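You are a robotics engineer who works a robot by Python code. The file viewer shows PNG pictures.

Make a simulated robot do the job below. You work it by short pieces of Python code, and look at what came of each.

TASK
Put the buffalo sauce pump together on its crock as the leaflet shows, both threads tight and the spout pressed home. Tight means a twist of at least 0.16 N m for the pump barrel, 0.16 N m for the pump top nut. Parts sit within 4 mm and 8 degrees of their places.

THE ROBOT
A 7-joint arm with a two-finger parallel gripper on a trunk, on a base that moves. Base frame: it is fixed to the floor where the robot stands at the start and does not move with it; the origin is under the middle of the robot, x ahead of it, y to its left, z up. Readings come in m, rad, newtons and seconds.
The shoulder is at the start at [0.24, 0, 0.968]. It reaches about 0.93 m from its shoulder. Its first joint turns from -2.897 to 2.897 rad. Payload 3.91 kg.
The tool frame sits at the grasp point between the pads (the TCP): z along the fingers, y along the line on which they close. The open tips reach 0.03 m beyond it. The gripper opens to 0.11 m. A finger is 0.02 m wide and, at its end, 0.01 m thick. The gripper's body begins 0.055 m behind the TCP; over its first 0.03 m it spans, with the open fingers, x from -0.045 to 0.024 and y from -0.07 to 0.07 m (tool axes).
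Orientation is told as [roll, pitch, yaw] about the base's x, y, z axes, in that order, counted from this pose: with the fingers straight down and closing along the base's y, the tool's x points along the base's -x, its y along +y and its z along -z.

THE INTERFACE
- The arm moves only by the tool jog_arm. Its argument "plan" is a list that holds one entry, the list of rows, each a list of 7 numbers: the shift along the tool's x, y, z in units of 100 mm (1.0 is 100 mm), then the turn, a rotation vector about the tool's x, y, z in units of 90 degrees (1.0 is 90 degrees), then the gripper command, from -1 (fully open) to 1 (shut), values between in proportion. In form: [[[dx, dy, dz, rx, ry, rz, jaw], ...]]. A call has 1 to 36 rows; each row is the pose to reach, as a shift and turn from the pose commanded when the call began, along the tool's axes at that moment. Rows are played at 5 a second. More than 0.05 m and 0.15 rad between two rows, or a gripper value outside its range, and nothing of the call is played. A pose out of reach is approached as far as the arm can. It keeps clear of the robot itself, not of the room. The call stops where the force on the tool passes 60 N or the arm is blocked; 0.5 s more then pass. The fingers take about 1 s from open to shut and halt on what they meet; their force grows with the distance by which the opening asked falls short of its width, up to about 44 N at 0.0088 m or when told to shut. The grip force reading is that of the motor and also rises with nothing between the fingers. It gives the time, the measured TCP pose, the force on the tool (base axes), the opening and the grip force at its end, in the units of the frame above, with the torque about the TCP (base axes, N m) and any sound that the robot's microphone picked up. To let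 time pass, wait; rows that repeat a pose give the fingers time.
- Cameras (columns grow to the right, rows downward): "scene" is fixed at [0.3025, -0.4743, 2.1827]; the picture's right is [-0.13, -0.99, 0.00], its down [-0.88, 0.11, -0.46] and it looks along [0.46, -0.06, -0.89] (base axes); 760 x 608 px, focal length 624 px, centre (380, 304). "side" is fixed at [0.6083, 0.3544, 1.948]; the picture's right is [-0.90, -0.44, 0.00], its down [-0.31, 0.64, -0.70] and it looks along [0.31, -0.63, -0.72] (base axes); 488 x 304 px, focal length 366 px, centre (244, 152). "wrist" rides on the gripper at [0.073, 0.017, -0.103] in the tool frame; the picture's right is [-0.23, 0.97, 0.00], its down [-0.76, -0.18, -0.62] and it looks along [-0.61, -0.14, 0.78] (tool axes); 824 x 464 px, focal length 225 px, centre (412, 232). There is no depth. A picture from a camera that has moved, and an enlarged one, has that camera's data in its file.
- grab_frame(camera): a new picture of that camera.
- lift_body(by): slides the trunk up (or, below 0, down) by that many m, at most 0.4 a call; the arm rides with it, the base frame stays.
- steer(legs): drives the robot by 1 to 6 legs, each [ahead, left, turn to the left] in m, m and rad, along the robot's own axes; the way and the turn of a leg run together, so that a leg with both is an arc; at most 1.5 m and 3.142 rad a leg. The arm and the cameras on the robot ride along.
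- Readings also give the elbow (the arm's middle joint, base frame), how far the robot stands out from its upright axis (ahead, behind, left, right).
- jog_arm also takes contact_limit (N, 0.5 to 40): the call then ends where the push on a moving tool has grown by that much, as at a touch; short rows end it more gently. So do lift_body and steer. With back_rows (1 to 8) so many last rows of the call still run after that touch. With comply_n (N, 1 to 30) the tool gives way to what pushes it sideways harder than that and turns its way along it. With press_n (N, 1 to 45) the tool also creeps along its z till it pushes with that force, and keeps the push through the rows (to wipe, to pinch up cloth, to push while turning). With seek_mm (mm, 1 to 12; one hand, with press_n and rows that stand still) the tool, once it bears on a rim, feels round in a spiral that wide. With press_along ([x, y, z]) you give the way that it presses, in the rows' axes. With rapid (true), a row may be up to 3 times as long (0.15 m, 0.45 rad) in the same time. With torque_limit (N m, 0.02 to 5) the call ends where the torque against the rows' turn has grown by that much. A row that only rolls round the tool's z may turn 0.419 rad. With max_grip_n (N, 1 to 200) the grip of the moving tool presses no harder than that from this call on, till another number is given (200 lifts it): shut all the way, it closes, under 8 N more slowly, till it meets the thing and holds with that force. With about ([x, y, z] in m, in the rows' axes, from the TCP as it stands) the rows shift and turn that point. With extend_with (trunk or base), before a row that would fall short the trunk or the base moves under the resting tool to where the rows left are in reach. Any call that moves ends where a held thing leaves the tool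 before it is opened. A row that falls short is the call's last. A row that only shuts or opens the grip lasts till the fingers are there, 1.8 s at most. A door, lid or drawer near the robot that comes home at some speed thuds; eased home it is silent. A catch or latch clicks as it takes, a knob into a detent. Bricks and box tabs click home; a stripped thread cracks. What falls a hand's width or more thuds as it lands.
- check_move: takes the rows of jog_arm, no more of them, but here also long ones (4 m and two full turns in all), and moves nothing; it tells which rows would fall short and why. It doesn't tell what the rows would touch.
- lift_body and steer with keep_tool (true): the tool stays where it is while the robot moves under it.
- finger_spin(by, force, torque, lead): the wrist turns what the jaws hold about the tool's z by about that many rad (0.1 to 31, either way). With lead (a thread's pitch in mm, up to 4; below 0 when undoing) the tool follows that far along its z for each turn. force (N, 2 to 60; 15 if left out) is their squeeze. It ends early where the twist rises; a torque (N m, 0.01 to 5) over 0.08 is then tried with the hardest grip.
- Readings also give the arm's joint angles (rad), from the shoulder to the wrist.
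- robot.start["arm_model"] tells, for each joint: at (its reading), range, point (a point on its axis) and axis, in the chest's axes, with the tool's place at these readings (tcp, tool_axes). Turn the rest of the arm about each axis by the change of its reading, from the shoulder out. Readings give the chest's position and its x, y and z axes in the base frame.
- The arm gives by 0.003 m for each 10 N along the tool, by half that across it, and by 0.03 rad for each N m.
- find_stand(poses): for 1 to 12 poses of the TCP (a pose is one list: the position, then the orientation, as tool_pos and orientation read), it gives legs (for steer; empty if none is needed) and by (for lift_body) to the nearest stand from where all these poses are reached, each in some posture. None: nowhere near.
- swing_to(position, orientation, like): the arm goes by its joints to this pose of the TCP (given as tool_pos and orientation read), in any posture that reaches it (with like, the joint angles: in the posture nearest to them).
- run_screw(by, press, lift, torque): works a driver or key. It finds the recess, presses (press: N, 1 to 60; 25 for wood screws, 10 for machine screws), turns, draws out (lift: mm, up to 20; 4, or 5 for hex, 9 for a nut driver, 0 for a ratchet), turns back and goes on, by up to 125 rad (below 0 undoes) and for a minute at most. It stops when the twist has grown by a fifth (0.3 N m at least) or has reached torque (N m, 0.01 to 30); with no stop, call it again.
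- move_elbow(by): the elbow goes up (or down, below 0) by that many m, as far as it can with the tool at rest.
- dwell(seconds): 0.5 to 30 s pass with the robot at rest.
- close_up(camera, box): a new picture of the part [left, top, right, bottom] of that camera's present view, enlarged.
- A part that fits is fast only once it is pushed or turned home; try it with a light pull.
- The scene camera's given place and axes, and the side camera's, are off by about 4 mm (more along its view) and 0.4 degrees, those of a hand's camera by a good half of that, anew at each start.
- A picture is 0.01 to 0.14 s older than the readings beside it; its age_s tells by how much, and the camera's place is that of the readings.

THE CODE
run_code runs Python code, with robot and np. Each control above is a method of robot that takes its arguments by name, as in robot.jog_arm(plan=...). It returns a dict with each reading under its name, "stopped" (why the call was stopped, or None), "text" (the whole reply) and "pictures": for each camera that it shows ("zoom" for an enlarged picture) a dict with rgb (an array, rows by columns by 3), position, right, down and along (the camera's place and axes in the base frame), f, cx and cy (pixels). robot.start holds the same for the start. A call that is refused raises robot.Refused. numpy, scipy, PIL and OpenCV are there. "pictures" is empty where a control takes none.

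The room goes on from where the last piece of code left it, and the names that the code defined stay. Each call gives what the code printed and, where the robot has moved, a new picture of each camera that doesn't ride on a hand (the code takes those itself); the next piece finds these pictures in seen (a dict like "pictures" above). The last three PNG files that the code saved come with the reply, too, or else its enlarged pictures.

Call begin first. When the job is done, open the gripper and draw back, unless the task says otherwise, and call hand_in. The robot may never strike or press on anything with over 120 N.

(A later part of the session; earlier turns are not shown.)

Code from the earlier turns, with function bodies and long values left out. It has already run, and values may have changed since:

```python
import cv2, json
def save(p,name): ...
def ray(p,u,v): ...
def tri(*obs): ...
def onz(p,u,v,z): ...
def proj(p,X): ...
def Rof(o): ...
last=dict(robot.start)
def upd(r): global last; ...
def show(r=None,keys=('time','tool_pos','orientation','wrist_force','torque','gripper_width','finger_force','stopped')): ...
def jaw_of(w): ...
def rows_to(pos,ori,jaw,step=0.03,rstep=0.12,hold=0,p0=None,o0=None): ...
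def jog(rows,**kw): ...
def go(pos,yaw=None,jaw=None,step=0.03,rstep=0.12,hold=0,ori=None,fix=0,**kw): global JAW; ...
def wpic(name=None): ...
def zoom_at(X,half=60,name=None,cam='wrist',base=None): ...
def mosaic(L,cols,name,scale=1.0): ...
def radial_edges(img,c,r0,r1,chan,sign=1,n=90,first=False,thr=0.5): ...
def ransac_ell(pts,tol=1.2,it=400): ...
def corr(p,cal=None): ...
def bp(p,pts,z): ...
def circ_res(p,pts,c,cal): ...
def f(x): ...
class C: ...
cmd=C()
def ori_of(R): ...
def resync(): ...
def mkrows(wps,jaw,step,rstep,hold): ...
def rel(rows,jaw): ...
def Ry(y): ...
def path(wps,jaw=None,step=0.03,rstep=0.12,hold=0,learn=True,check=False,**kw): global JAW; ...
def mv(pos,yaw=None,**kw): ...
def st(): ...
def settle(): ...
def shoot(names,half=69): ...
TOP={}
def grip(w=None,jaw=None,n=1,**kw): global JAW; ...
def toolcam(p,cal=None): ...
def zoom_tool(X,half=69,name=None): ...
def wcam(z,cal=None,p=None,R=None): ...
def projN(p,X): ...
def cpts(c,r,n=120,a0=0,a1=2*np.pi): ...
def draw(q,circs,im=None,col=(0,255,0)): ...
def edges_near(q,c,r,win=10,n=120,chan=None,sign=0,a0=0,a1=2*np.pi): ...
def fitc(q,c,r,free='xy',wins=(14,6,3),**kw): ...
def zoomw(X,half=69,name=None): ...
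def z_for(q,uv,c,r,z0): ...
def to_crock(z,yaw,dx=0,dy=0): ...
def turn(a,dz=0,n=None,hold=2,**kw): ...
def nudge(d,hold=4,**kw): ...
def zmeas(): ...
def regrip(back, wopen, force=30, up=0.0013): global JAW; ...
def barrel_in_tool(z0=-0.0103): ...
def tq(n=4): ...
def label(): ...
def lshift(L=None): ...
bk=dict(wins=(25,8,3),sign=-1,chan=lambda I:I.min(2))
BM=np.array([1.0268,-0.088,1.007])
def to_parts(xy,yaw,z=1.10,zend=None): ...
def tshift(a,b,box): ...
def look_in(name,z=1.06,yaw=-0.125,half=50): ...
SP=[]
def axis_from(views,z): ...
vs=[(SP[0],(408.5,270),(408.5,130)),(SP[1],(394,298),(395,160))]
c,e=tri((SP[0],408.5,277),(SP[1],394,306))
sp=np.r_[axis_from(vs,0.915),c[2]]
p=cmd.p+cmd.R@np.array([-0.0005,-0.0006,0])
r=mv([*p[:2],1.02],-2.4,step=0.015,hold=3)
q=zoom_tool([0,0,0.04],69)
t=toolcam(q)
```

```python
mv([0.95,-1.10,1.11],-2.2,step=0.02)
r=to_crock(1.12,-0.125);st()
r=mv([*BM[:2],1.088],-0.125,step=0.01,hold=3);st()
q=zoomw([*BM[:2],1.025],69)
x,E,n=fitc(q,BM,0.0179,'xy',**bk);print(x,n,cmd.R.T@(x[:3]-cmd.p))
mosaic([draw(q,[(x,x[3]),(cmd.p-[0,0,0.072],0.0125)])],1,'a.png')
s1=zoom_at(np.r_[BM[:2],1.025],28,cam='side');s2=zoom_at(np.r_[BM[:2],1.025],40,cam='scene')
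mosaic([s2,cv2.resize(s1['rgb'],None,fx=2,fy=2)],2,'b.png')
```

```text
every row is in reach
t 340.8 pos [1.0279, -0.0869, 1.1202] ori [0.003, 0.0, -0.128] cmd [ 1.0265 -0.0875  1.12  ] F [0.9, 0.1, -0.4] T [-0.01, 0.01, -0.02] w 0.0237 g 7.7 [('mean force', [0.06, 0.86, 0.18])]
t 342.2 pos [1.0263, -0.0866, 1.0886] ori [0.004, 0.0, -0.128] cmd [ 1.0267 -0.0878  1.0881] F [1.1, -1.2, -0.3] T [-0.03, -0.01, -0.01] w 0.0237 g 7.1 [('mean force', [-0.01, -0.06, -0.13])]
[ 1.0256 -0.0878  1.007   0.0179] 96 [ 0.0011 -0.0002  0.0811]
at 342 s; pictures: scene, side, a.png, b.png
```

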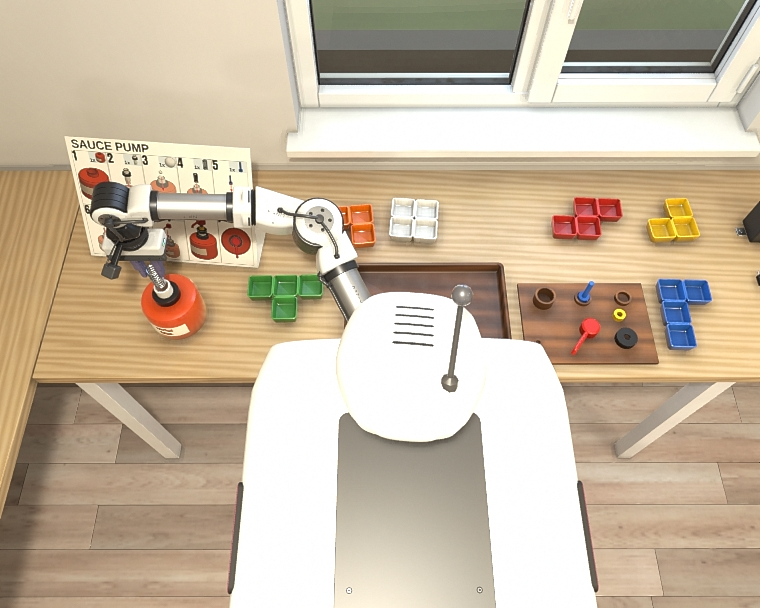

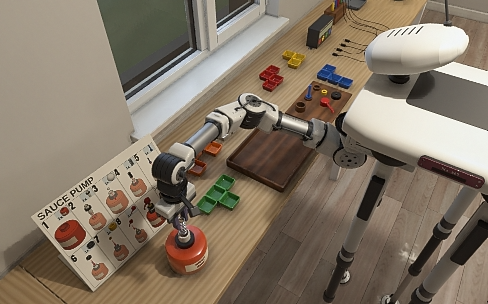

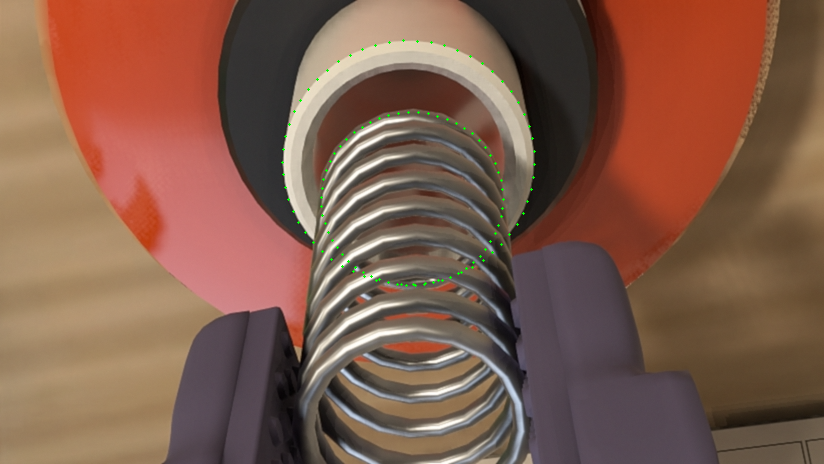

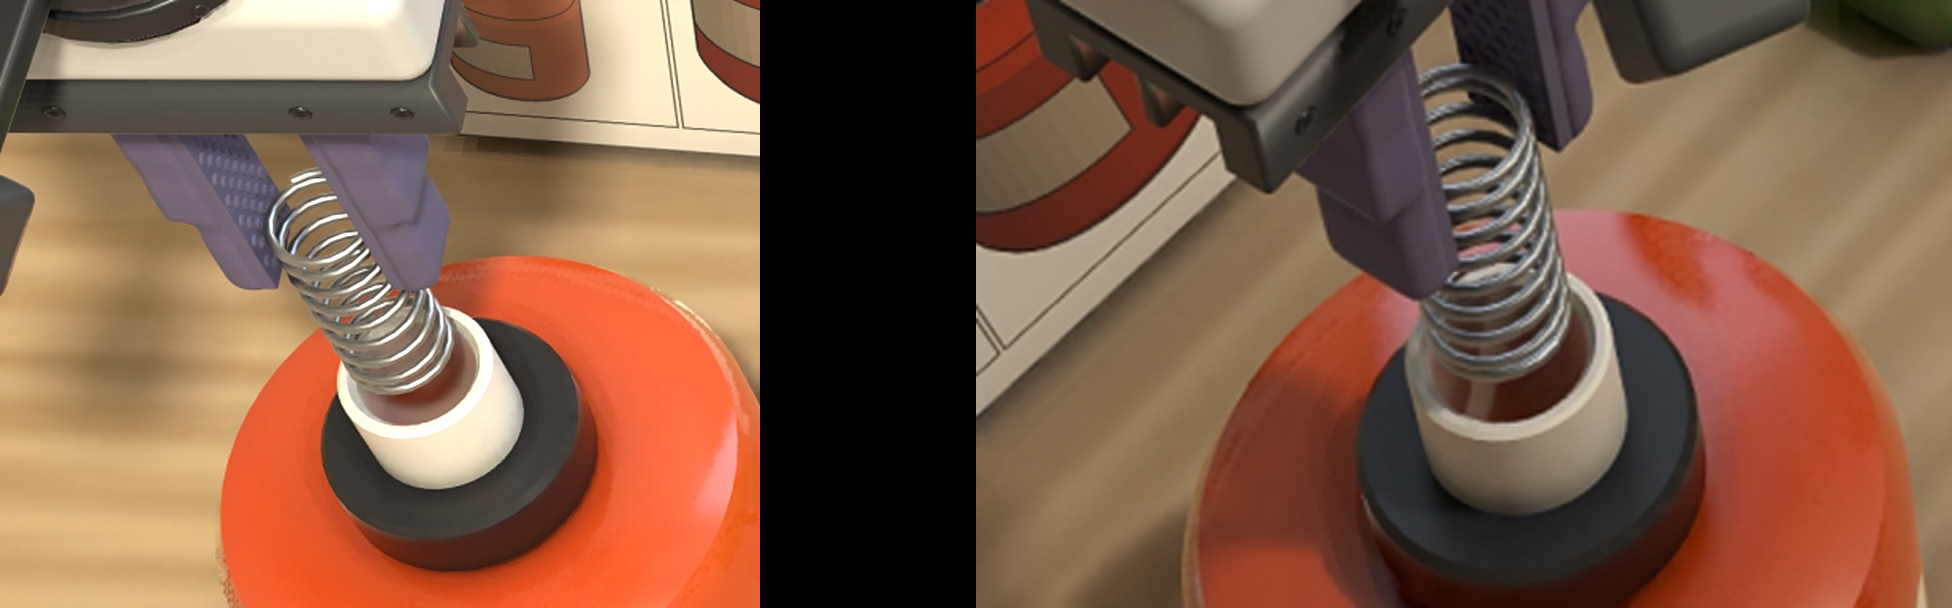

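```python
c=np.array([1.0258,-0.0882])
r=mv([*c,1.066],-0.125,step=0.0015,contact_limit=2,hold=3,learn=False);st()
if not r['stopped']:
    r=mv([*c,1.0415],-0.125,step=0.002,contact_limit=2,hold=3,learn=False);st()
q=zoomw([*BM[:2],1.012],69,'a.png')
```

```text
STOP: stopped in row 9: the force on the tool changed by as much as was asked; the commanded pose now lies on the row's line, as far along as the tool got
t 344.5 pos [1.0268, -0.0885, 1.0782] ori [0.004, -0.001, -0.128] cmd [ 1.0268 -0.0885  1.0782] F [-0.5, 1.3, 0.5] T [0.0, -0.03, 0.02] w 0.0237 g 7.0 []
at 344 s; pictures: scene, side, a.png
```

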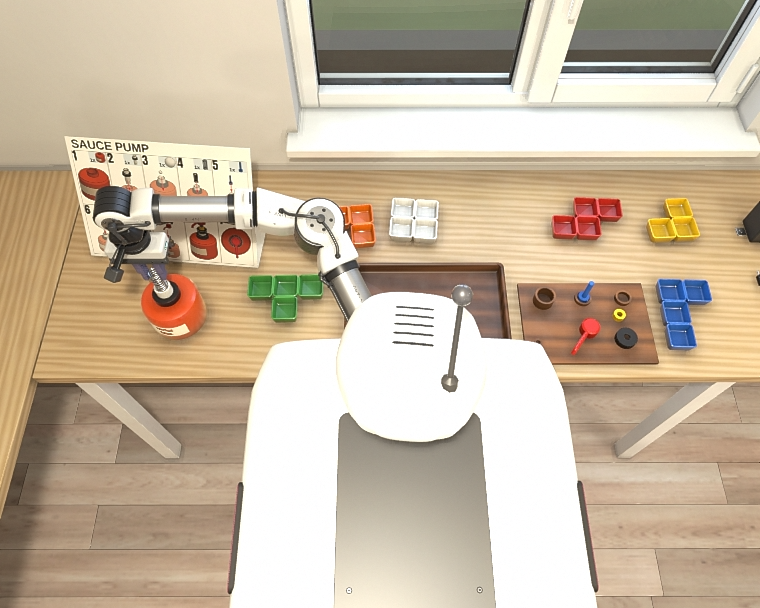

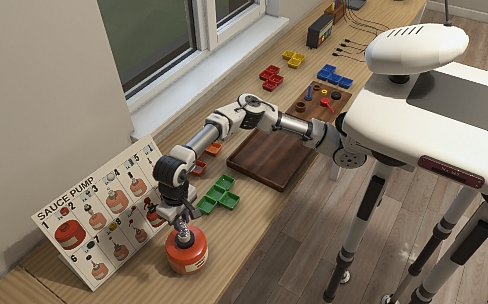

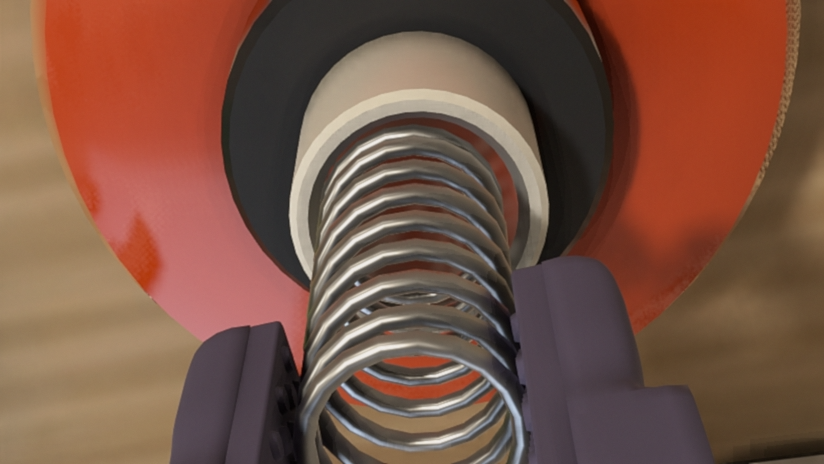

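```python
def mouth_tool(zw=1.0075,half=69,name=None):
    z0=last['tool_pos'][2]-zw
    q=zoom_tool([0,0,z0-0.005],half);t=toolcam(q)
    x,E,n=fitc(t,[0,0,z0],0.0179,'xyz',**bk)
    x2,E,n2=fitc(t,[0,0,z0],0.0179,'xy',**bk)
    print('mouth in tool',x,n,x2,n2)
    if name: mosaic([draw(t,[(x,x[3])])],1,name)
    return x,x2
x,x2=mouth_tool()
d=cmd.R@np.r_[(x[:2]+x2[:2])/2,0];print(d)
p=cmd.p+d
r=mv([*p[:2],cmd.p[2]+0.001],-0.125,hold=2,learn=False);mouth_tool()
r=mv([*p[:2],1.066],-0.125,step=0.0015,contact_limit=2.5,hold=3,learn=False);st();mouth_tool(name='a.png')
```

```text
mouth in tool [-0.0004  0.0008  0.0719  0.0179] 91 [-0.0001  0.0009  0.0707  0.0179] 87
[0.0004 0.0008 0.    ]
mouth in tool [-0.0002  0.0002  0.0738  0.0179] 95 [0.0002 0.0003 0.0725 0.0179] 80
t 347.9 pos [1.0272, -0.087, 1.0668] ori [-0.005, -0.003, -0.119] cmd [ 1.0272 -0.0877  1.066 ] F [0.3, 0.2, 1.2] T [-0.03, 0.0, -0.01] w 0.0237 g 7.3 [('mean force', [0.0, -0.08, -0.62])]
mouth in tool [-0.0004  0.0001  0.0606  0.0179] 84 [0.     0.0002 0.0593 0.0179] 78
at 348 s; pictures: scene, side, a.png
```

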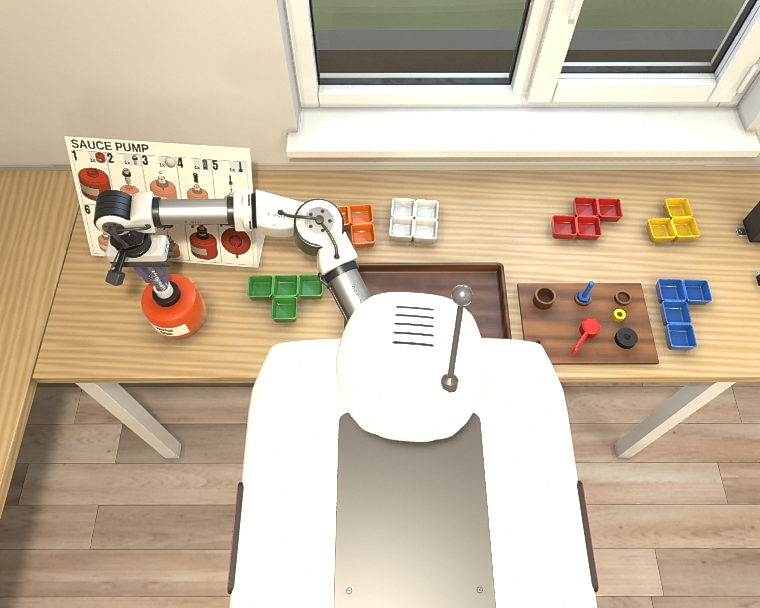

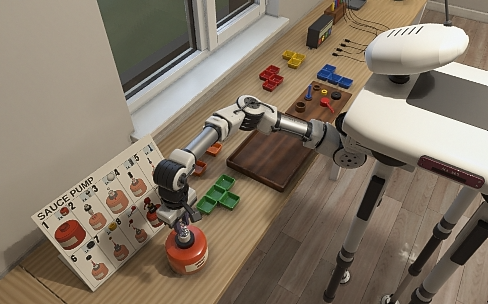

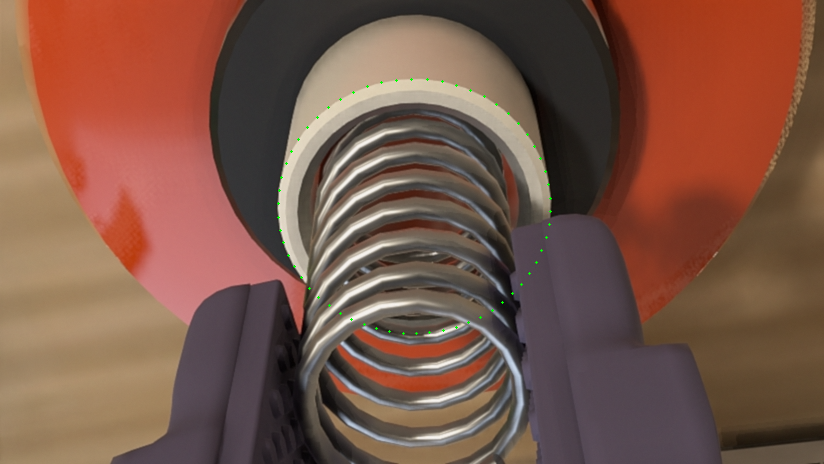

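```python
r=mv([*cmd.p[:2],1.041],-0.125,step=0.002,contact_limit=2.5,hold=3,learn=False);st()
if not r['stopped']:
    r=grip(0.033,n=5);st()
    upd(robot.dwell(seconds=1));st()
    mv([*cmd.p[:2],1.06],-0.125,step=0.01)
    q=look_in('b.png')
```

```text
t 351.3 pos [1.0277, -0.0878, 1.0429] ori [-0.005, -0.001, -0.119] cmd [ 1.0272 -0.0877  1.041 ] F [0.1, -0.1, -0.6] T [0.0, -0.03, 0.03] w 0.0237 g 7.1 [('mean force', [0.13, 0.22, -0.24])]
t 352.7 pos [1.0277, -0.0878, 1.043] ori [-0.005, -0.001, -0.119] cmd [ 1.0272 -0.0877  1.041 ] F [0.1, -0.2, -0.4] T [-0.03, -0.01, 0.01] w 0.0325 g 0.0 [('mean force', [0.22, -0.15, -0.15])]
t 353.7 pos [1.0277, -0.0878, 1.043] ori [-0.004, -0.001, -0.118] cmd [ 1.0272 -0.0877  1.041 ] F [0.4, 0.1, 0.0] T [-0.01, 0.02, -0.02] w 0.0325 g 0.0 [('mean force', [-0.01, 0.16, 0.11])]
t 356.0 pos [1.1, -0.1131, 1.0611] ori [-0.005, 0.002, -0.128] cmd [ 1.099  -0.1132  1.0604] F [-0.8, -0.6, -0.1] T [0.01, 0.01, 0.0] w 0.0325 g 0.1 [('mean force', [-0.09, 0.11, 0.03])]
at 356 s; pictures: scene, side, b.png
```

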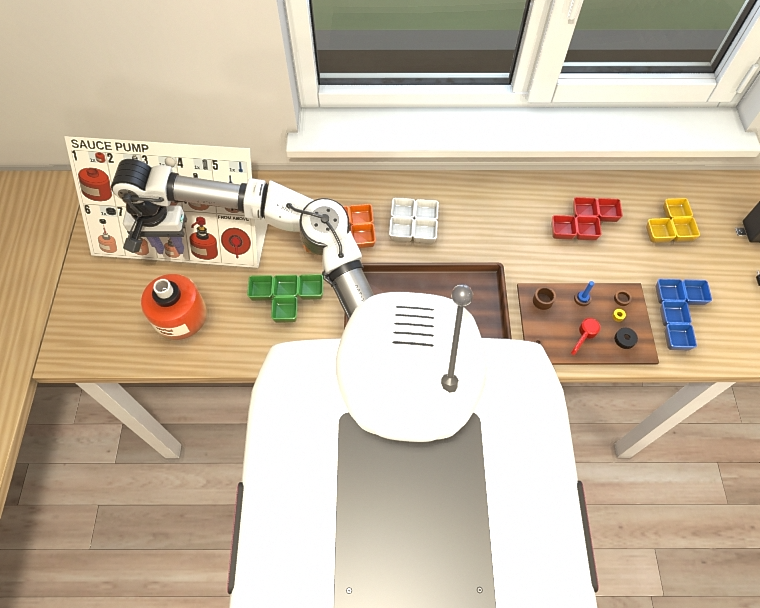

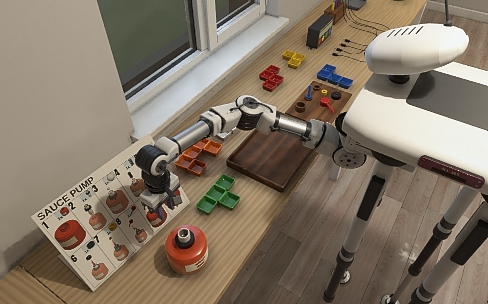

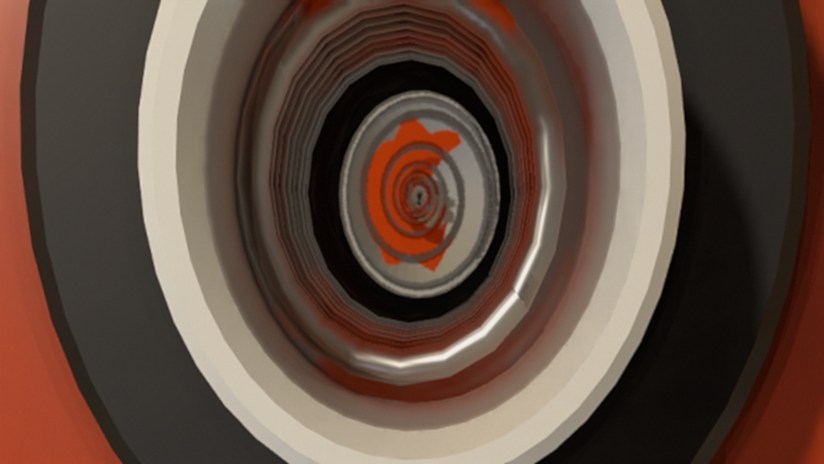

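```python
mv([1.098,-0.113,1.10],-0.125,jaw=jaw_of(0.04))
r=to_parts(TOP['plunger'],-1.695,zend=1.06);st();print(r['joint angles'])
PL=[]
for yw in (-1.695,-3.25):
    r=mv([0.9483,-1.0385,0.99],yw,hold=3,check=True,step=0.02);st()
    PL.append(zoomw([0.9483,-1.0385,0.912],80))
mosaic(PL,2,'a.png')
```

```text
every row is in reach
t 363.2 pos [0.9502, -1.0393, 1.0612] ori [0.0, 0.007, -1.692] cmd [ 0.9487 -1.0397  1.0602] F [1.1, 0.6, -0.2] T [-0.01, 0.01, 0.0] w 0.0394 g 0.1 []
[1.669, 1.805, -1.381, 1.445, -1.353, 1.784, -1.749]
every row is in reach
t 364.6 pos [0.9514, -1.0399, 0.9908] ori [-0.001, 0.004, -1.69] cmd [ 0.9488 -1.0387  0.9901] F [0.8, -0.6, -0.6] T [0.0, 0.04, -0.02] w 0.0394 g 0.0 [('mean force', [-0.08, -0.14, 0.21])]
every row is in reach
t 367.9 pos [0.9499, -1.0374, 0.9896] ori [0.002, -0.003, 3.035] cmd [ 0.9486 -1.0383  0.9899] F [0.5, 0.1, 0.0] T [0.01, 0.0, 0.0] w 0.0394 g 0.0 [('mean force', [-0.24, -0.08, 0.39])]
at 368 s; pictures: scene, side, a.png
```

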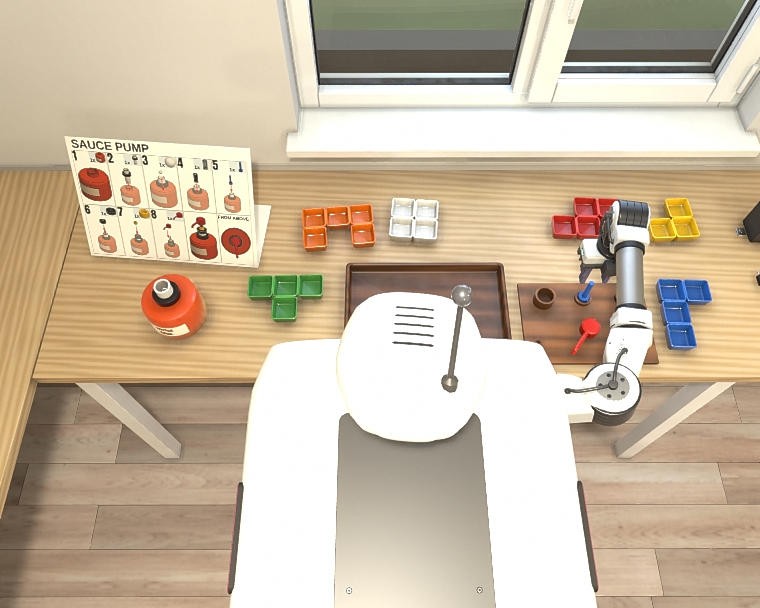

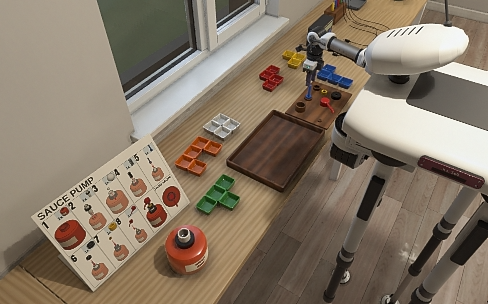

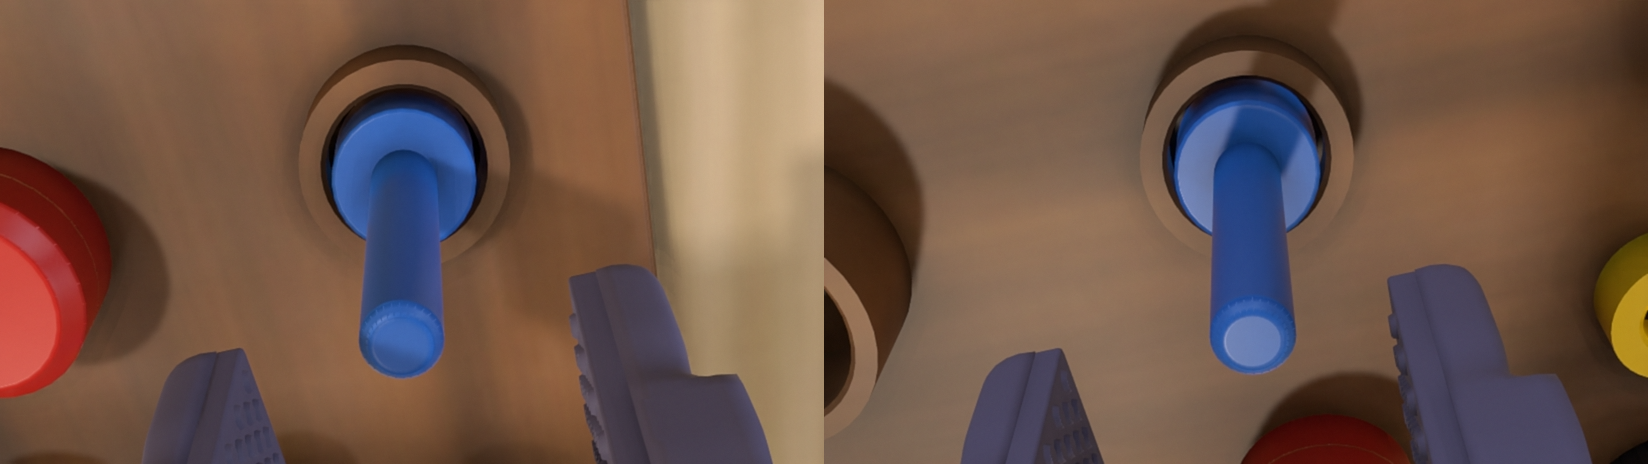

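```python
vs=[(PL[0],(401.7,338),(404.3,185)),(PL[1],(1252.8-824,335),(1247.3-824,180))]
print(axis_from(vs,0.945),axis_from(vs,0.88))
c,e=tri((PL[0],401.7,345),(PL[1],1253-824,342));print(c,e,'r',42.5/PL[0]['f']*((c-PL[0]['position'])@PL[0]['along']))
c2,e=tri((PL[0],404.5,178),(PL[1],1247.3-824,171));print(c2,e,'r',72.5/PL[0]['f']*((c2-PL[0]['position'])@PL[0]['along']))
pl=np.r_[axis_from(vs,0.935),c[2]]
mv([*pl[:2],0.99],-2.4,jaw=jaw_of(0.028),hold=1)
r=mv([*pl[:2],pl[2]+0.03-0.024],-2.4,step=0.005,contact_limit=3,hold=3);st()
q=zoom_tool([0,0,0.032],85);t=toolcam(q)
mosaic([draw(t,[([0,0,0.008],0.006),([0,0,0.006+c[2]-c2[2]],0.0128)])],1,'a.png')
```

```text
[ 0.9459 -1.0397] [ 0.946  -1.0398]
[ 0.946  -1.0399  0.9471] [0.0002, 0.0002] r 0.005998357018658118
[ 0.9462 -1.0402  0.8816] [0.0004, 0.0004] r 0.013452397649714178
t 372.3 pos [0.9459, -1.0394, 0.9531] ori [0.003, -0.003, -2.4] cmd [ 0.9459 -1.0397  0.9531] F [-0.9, -0.9, -0.4] T [-0.01, 0.01, 0.02] w 0.0275 g 0.0 [('mean force', [0.02, -0.31, -0.21])]
at 372 s; pictures: scene, side, a.png
```

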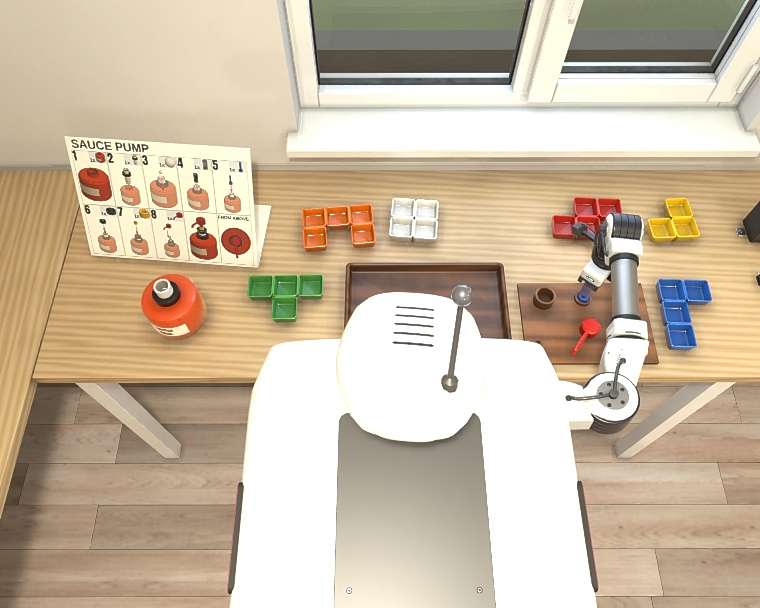

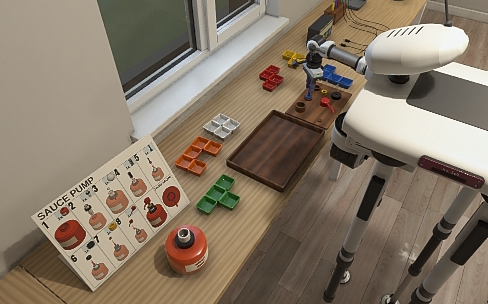

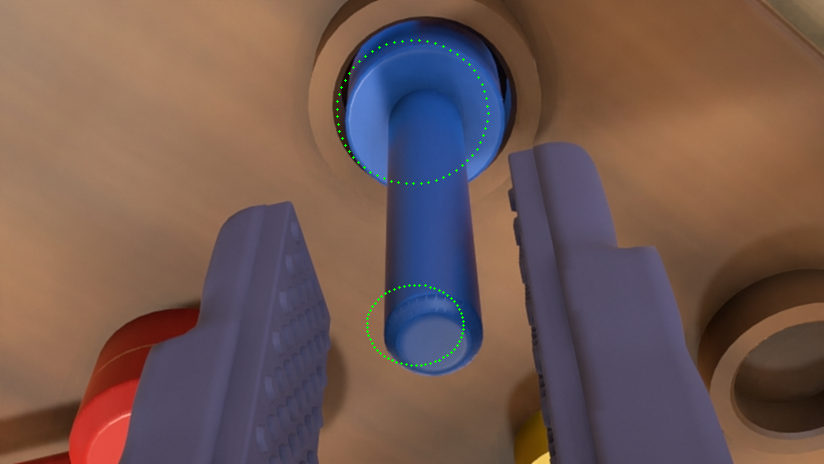

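```python
blue=lambda I:(I[...,2]-I[...,0])/(I.sum(2)+30)
def stem_tool(z0,guess=(0,0),half=69,name=None):
    q=zoom_tool([0,0,z0+0.015],half);t=toolcam(q)
    x,E,n=fitc(t,[*guess,z0],0.006,'xy',wins=(25,10,3),sign=-1,chan=blue,a0=np.pi/2+0.25,a1=1.5*np.pi+0.1)
    print('stem in tool',x,n)
    if name: mosaic([draw(t,[(x,x[3])])],1,name)
    return x
x=stem_tool(0.008,(-0.001,0.002))
for i in range(2):
    d=cmd.R@np.r_[x[:2],0]
    if np.linalg.norm(d)<0.0004:break
    mv(cmd.p+d,-2.4,hold=3,learn=False);x=stem_tool(0.008,name='a.png');st()
```

```text
stem in tool [-0.0021  0.0019  0.008   0.006 ] 117
stem in tool [ 0.0003 -0.0001  0.008   0.006 ] 117
t 373.2 pos [0.9455, -1.0417, 0.952] ori [0.003, -0.003, -2.4] cmd [ 0.9456 -1.0424  0.9531] F [-0.3, 0.3, -0.1] T [0.0, -0.01, 0.01] w 0.0275 g 0.0 [('mean force', [-0.16, -0.54, 0.04])]
at 373 s; pictures: scene, side, a.png
```

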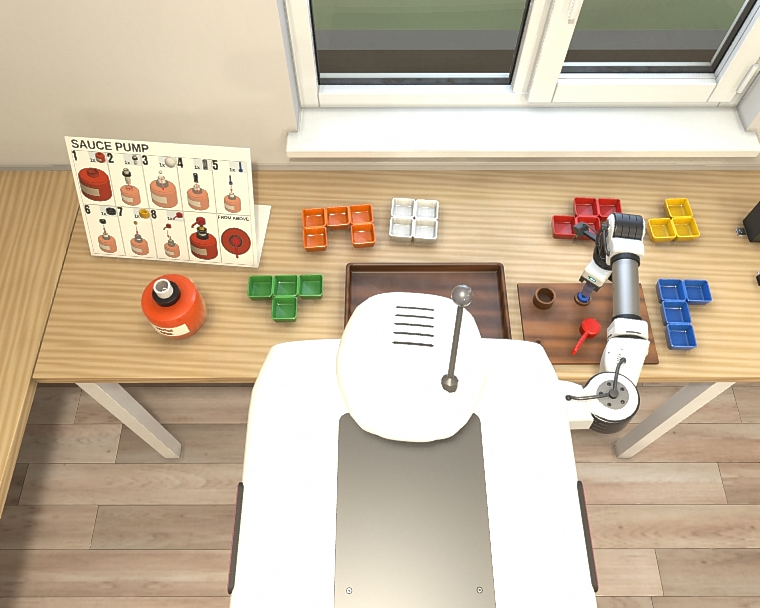

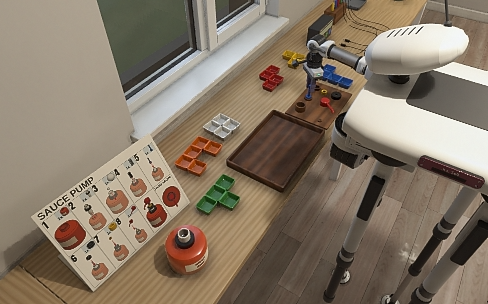

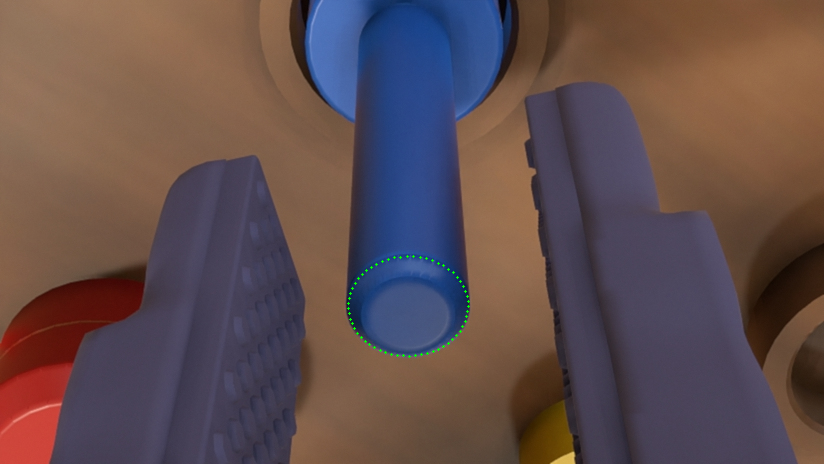

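```python
grip(0.018,n=2)
r=grip(jaw=1,n=4,max_grip_n=18);st()
p=cmd.p.copy()
r=mv([*p[:2],0.975],-2.4,step=0.004,hold=2,contact_limit=4);st()
r=mv([*p[:2],1.04],-2.4,step=0.015,hold=3);st()
x=stem_tool(0.008)
q=zoom_tool([0,0,0.06],60);t=toolcam(q)
xh,E,n=fitc(t,[0,0,0.073],0.0132,'xyr',wins=(15,6,3),sign=-1,chan=blue,a0=np.pi/2-0.1,a1=np.pi/2+0.8);print(xh,n)
mosaic([draw(t,[([0,0,0.073],0.0132),([0,0,0.085],0.0132)])],1,'a.png')
zoom_at(cmd.p+[0,0,-0.05],40,'b.png',cam='side');
```

```text
t 376.2 pos [0.946, -1.0412, 0.953] ori [-0.002, 0.003, -2.401] cmd [ 0.9456 -1.0424  0.9531] F [0.2, -0.4, -0.3] T [-0.01, -0.06, -0.01] w 0.0105 g 17.9 [('mean force', [0.02, -0.22, 0.04])]
t 378.0 pos [0.9461, -1.0434, 0.9743] ori [-0.002, 0.003, -2.401] cmd [ 0.9457 -1.0426  0.9749] F [0.2, -0.1, 0.6] T [0.01, -0.01, 0.01] w 0.0105 g 17.8 [('mean force', [-0.1, 0.05, 0.01])]
t 379.7 pos [0.9464, -1.0428, 1.0404] ori [-0.002, 0.003, -2.399] cmd [ 0.9458 -1.0425  1.0401] F [-0.4, -1.3, 0.3] T [-0.01, 0.02, 0.01] w 0.0105 g 17.3 [('mean force', [-0.21, 0.13, -0.3])]
stem in tool [ 0.0002 -0.0004  0.008   0.006 ] 104
[-0.0008 -0.0009  0.073   0.0139] 120
at 380 s; pictures: scene, side, a.png, b.png
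```

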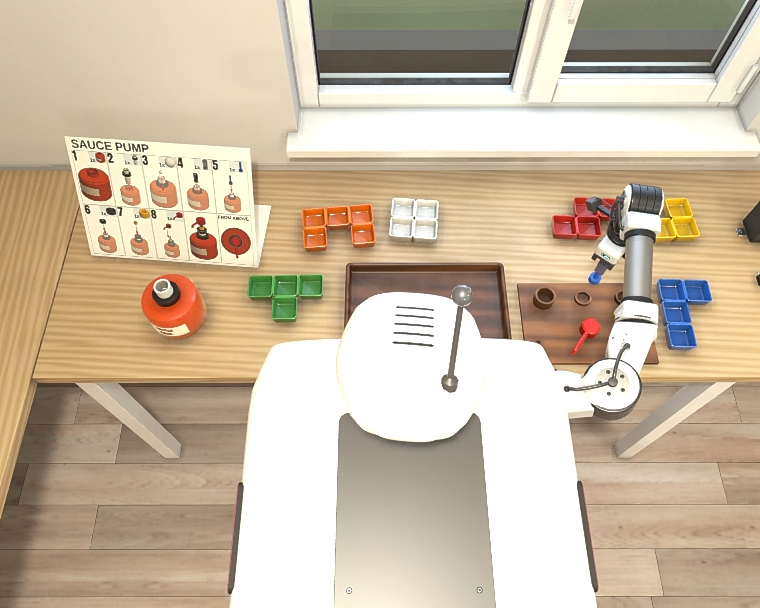

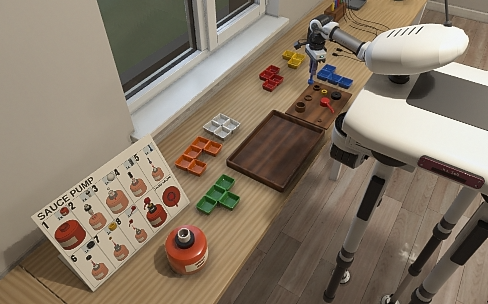

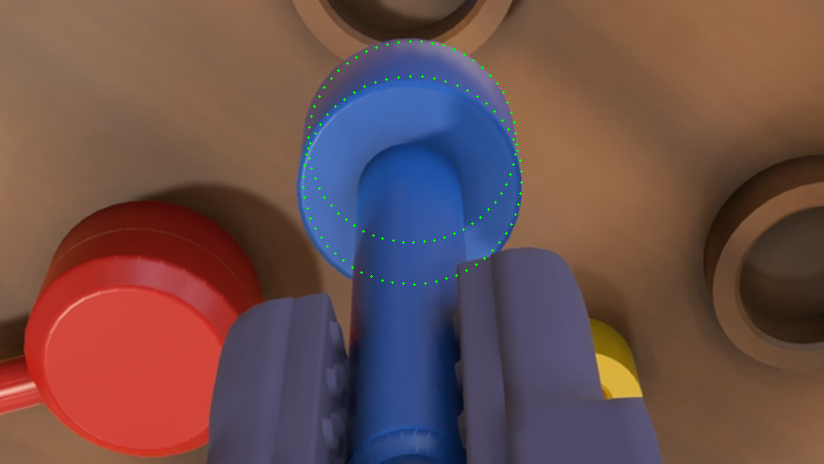

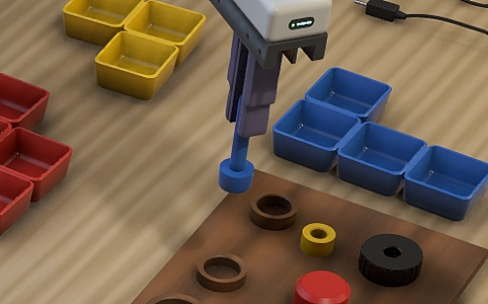

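```python
mv([0.96,-1.0,1.13],-2.2,step=0.02)
r=to_crock(1.135,-0.125);st()
r=mv([*BM[:2],1.102],-0.125,step=0.006,hold=2);st()
def center_mouth(off=(0,0),dz=-0.002,n=2,zw=1.0068,name='a.png',tol=0.0003):
    for i in range(n+1):
        x,x2=mouth_tool(zw,name=name)
        e=(x[:2]+x2[:2])/2-np.array(off)
        if np.linalg.norm(e)<tol or i==n: return e
        mv(cmd.p+cmd.R@np.r_[e,0]+[0,0,dz],None,hold=2,learn=False)
print(center_mouth((0,-0.0003)));st()
```

```text
every row is in reach
t 388.8 pos [1.026, -0.0855, 1.1348] ori [-0.001, -0.001, -0.131] cmd [ 1.0262 -0.0873  1.135 ] F [0.1, 0.3, -0.5] T [0.01, -0.06, -0.02] w 0.0105 g 17.1 [('mean force', [0.37, 0.59, -0.3])]
t 390.4 pos [1.0274, -0.0878, 1.1029] ori [0.0, -0.001, -0.123] cmd [ 1.0269 -0.088   1.1021] F [-0.7, -0.1, -0.2] T [0.01, 0.0, -0.04] w 0.0105 g 17.8 [('mean force', [0.01, -0.2, -0.12])]
mouth in tool [0.0008 0.0004 0.0971 0.0179] 88 [0.0011 0.0005 0.0961 0.0179] 90
mouth in tool [ 0.0001 -0.0008  0.0944  0.0179] 95 [ 0.0006 -0.0007  0.0926  0.0179] 75
mouth in tool [-0.0007  0.0003  0.0922  0.0179] 86 [-0.0003  0.0003  0.0907  0.0179] 86
[-0.0005  0.0006]
t 391.8 pos [1.0253, -0.088, 1.0975] ori [0.0, -0.001, -0.123] cmd [ 1.0257 -0.0875  1.0981] F [0.6, -0.1, 0.1] T [-0.02, -0.01, 0.02] w 0.0105 g 17.0 [('mean force', [-0.28, 0.15, -0.12])]
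at 392 s; pictures: scene, side, a.png
```

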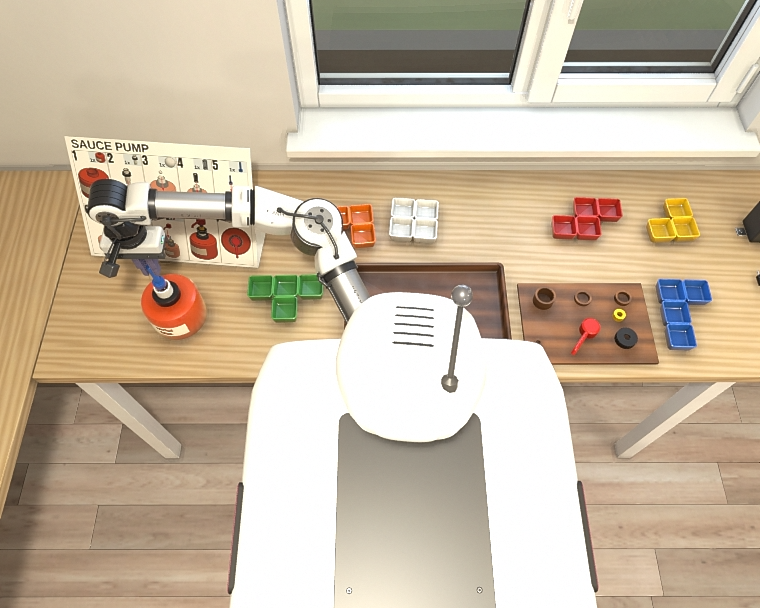

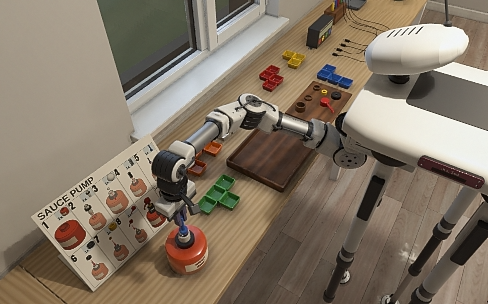

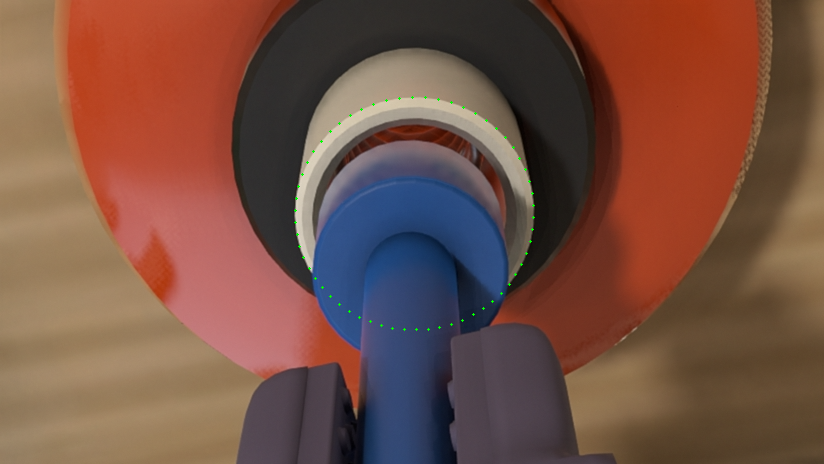

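```python
p=cmd.p+cmd.R@np.array([-0.0003,0.0003,0])
r=path([([*p[:2],1.096],-0.125),([*p[:2],1.075],-0.125)],step=0.001,contact_limit=3,hold=3,learn=False);st();mouth_tool(1.0068,name='a.png')
if not r['stopped']:
    for z in (1.069,1.066,1.063,1.060):
        r=mv([*p[:2],z],-0.125,step=0.001,contact_limit=3,hold=5,learn=False);st()
        if r['stopped'] or r['mean force'][2]>1.2:break
    mouth_tool(1.0068,name='a.png')
```

```text
STOP: stopped in row 14: the force on the tool changed by as much as was asked; the commanded pose now lies on the row's line, as far along as the tool got
t 395.1 pos [1.0269, -0.0876, 1.0872] ori [0.0, -0.002, -0.123] cmd [ 1.0269 -0.0876  1.0872] F [0.1, -0.3, -0.9] T [-0.02, -0.07, 0.03] w 0.0105 g 17.5 []
mouth in tool [ 0.0006 -0.      0.0809  0.0179] 98 [0.0008 0.     0.0804 0.0179] 99
at 395 s; pictures: scene, side, a.png
```

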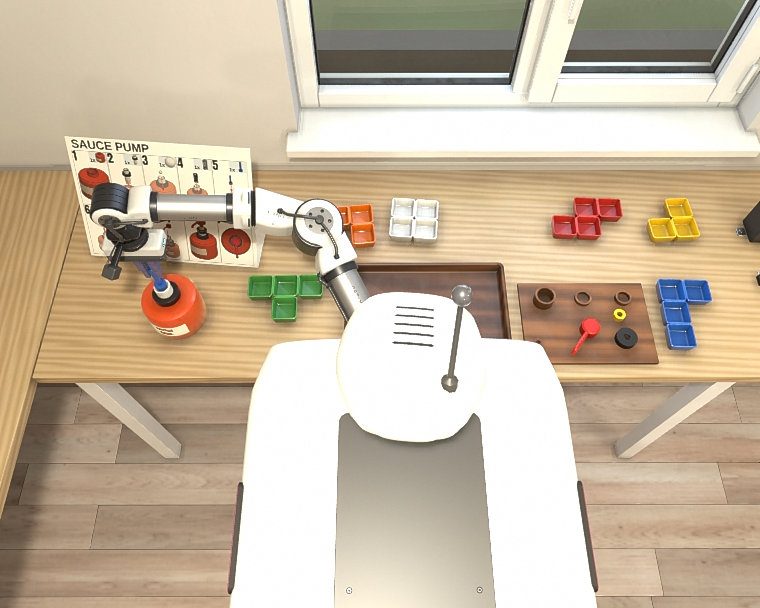

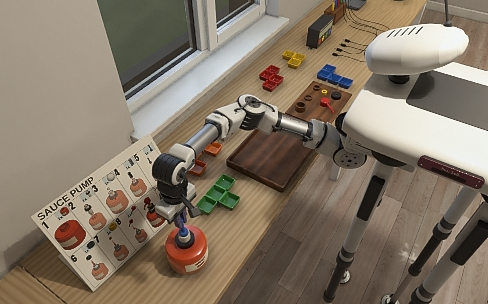

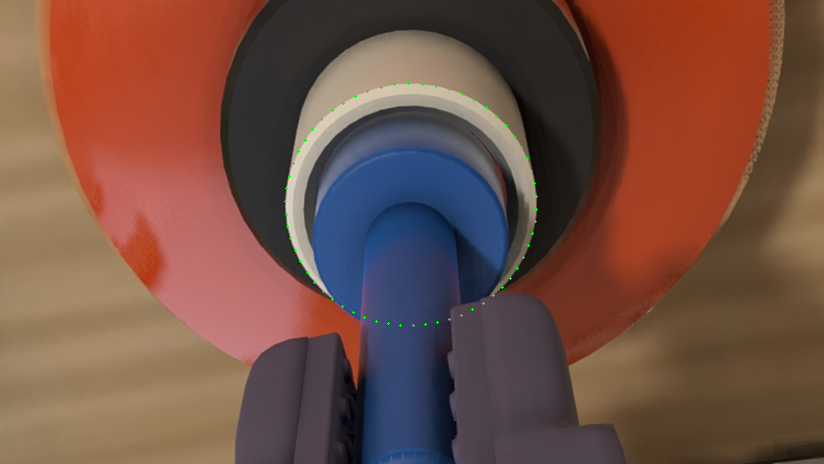

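```python
p=cmd.p+cmd.R@np.array([0.0006,0.0001,0])
r=path([([*p[:2],1.0865],-0.125),([*p[:2],1.075],-0.125)],step=0.001,contact_limit=3.5,hold=3,learn=False);st();mouth_tool(1.0068,name='a.png')
if not r['stopped']:
    for z in (1.069,1.066,1.063,1.060):
        r=mv([*p[:2],z],-0.125,step=0.001,contact_limit=3.5,hold=5,learn=False);st()
        if r['stopped'] or r['mean force'][2]>1.2:break
    mouth_tool(1.0068,name='a.png')
```

```text
STOP: stopped in row 6: the force on the tool changed by as much as was asked; the commanded pose now lies on the row's line, as far along as the tool got
t 396.7 pos [1.0256, -0.0872, 1.0855] ori [-0.005, -0.006, -0.123] cmd [ 1.0256 -0.0872  1.0855] F [2.4, -2.0, 0.2] T [-0.13, -0.17, 0.01] w 0.0105 g 17.5 []
mouth in tool [ 0.0006 -0.0002  0.079   0.0179] 98 [ 0.0007 -0.0002  0.0787  0.0179] 98
at 397 s; pictures: scene, side, a.png
```

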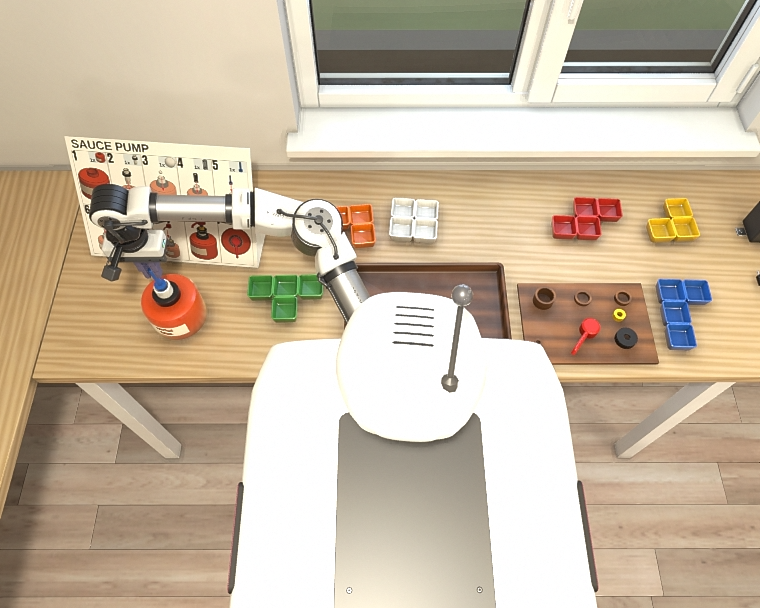

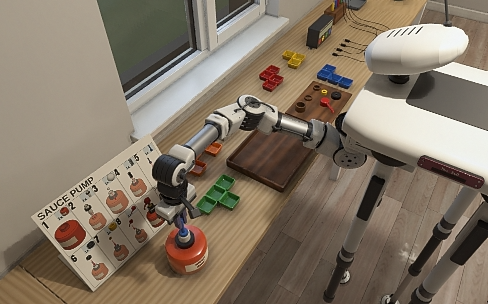

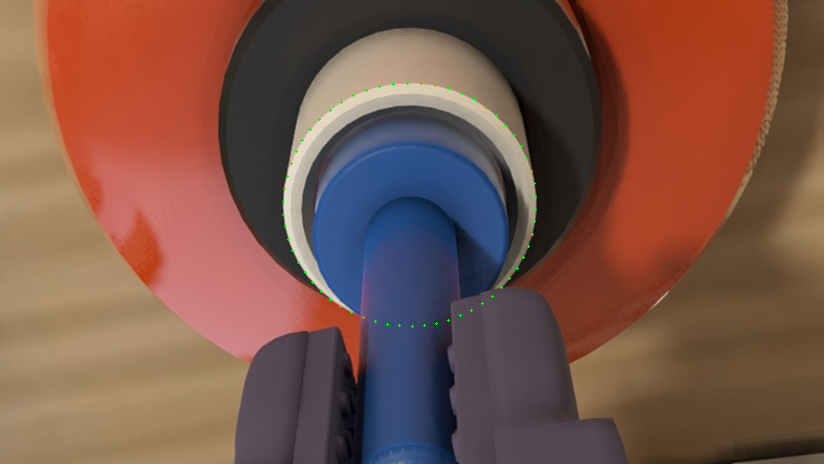

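```python
def guided(ztarget,dz=0.002,k=0.00018,flim=6,fz_stop=1.5,F0=np.zeros(3),verbose=True):
    while cmd.p[2]>ztarget+1e-5:
        Fm=np.array(last.get('mean force',last['wrist_force']))-F0
        lat=Fm[:2]*k if np.linalg.norm(Fm[:2])>0.8 else np.zeros(2)
        lat=np.clip(lat,-0.0007,0.0007)
        r=mv(np.r_[cmd.p[:2]+lat,max(ztarget,cmd.p[2]-dz)],None,step=0.001,hold=4,learn=False,contact_limit=flim)
        if verbose: print(cmd.p,r['tool_pos'],r.get('mean force'),r['torque'],r.get('heard',''))
        if r['stopped'] or r['mean force'][2]-F0[2]>fz_stop: return r
    return r
r=guided(1.058)
mouth_tool(1.0068,name='a.png');
```

```text
[ 1.026  -0.0876  1.0835] [1.0272, -0.0881, 1.0829] [2.75, -0.54, 0.84] [-0.09, -0.18, -0.01] 
[ 1.0265 -0.0877  1.0815] [1.0275, -0.0885, 1.0811] [0.92, -0.31, -0.05] [-0.01, -0.08, -0.01] 
[ 1.0267 -0.0877  1.0795] [1.0274, -0.0886, 1.0786] [0.58, 0.06, -0.22] [0.01, -0.04, -0.02] 
[ 1.0267 -0.0877  1.0775] [1.0269, -0.0877, 1.076] [-0.03, -0.01, -0.44] [-0.04, -0.02, 0.02] 
[ 1.0267 -0.0877  1.0755] [1.0278, -0.0871, 1.0751] [0.24, -0.05, -0.29] [0.04, 0.02, -0.01] 
[ 1.0267 -0.0877  1.0735] [1.0273, -0.0877, 1.0735] [0.34, -0.62, -0.31] [-0.02, 0.0, 0.02] 
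[ 1.0267 -0.0877  1.0715] [1.0268, -0.0891, 1.0703] [0.06, 0.16, -0.23] [0.03, -0.01, -0.01] 
[ 1.0267 -0.0877  1.0695] [1.0283, -0.0876, 1.069] [0.11, -0.28, -0.06] [0.01, -0.02, -0.01] 
[ 1.0267 -0.0877  1.0675] [1.0277, -0.0879, 1.0667] [-0.04, -0.01, 0.06] [0.0, -0.01, -0.01] 
[ 1.0267 -0.0877  1.0655] [1.0275, -0.0886, 1.0653] [-0.17, -0.37, 0.94] [0.03, 0.0, 0.03] 
[ 1.0267 -0.0877  1.0635] [1.0272, -0.0887, 1.0653] [1.73, 0.3, 4.69] [-0.01, -0.1, 0.01] 
mouth in tool [0.0005 0.0003 0.0585 0.0179] 79 [0.0005 0.0003 0.0585 0.0179] 79
at 413 s; pictures: scene, side, a.png
```

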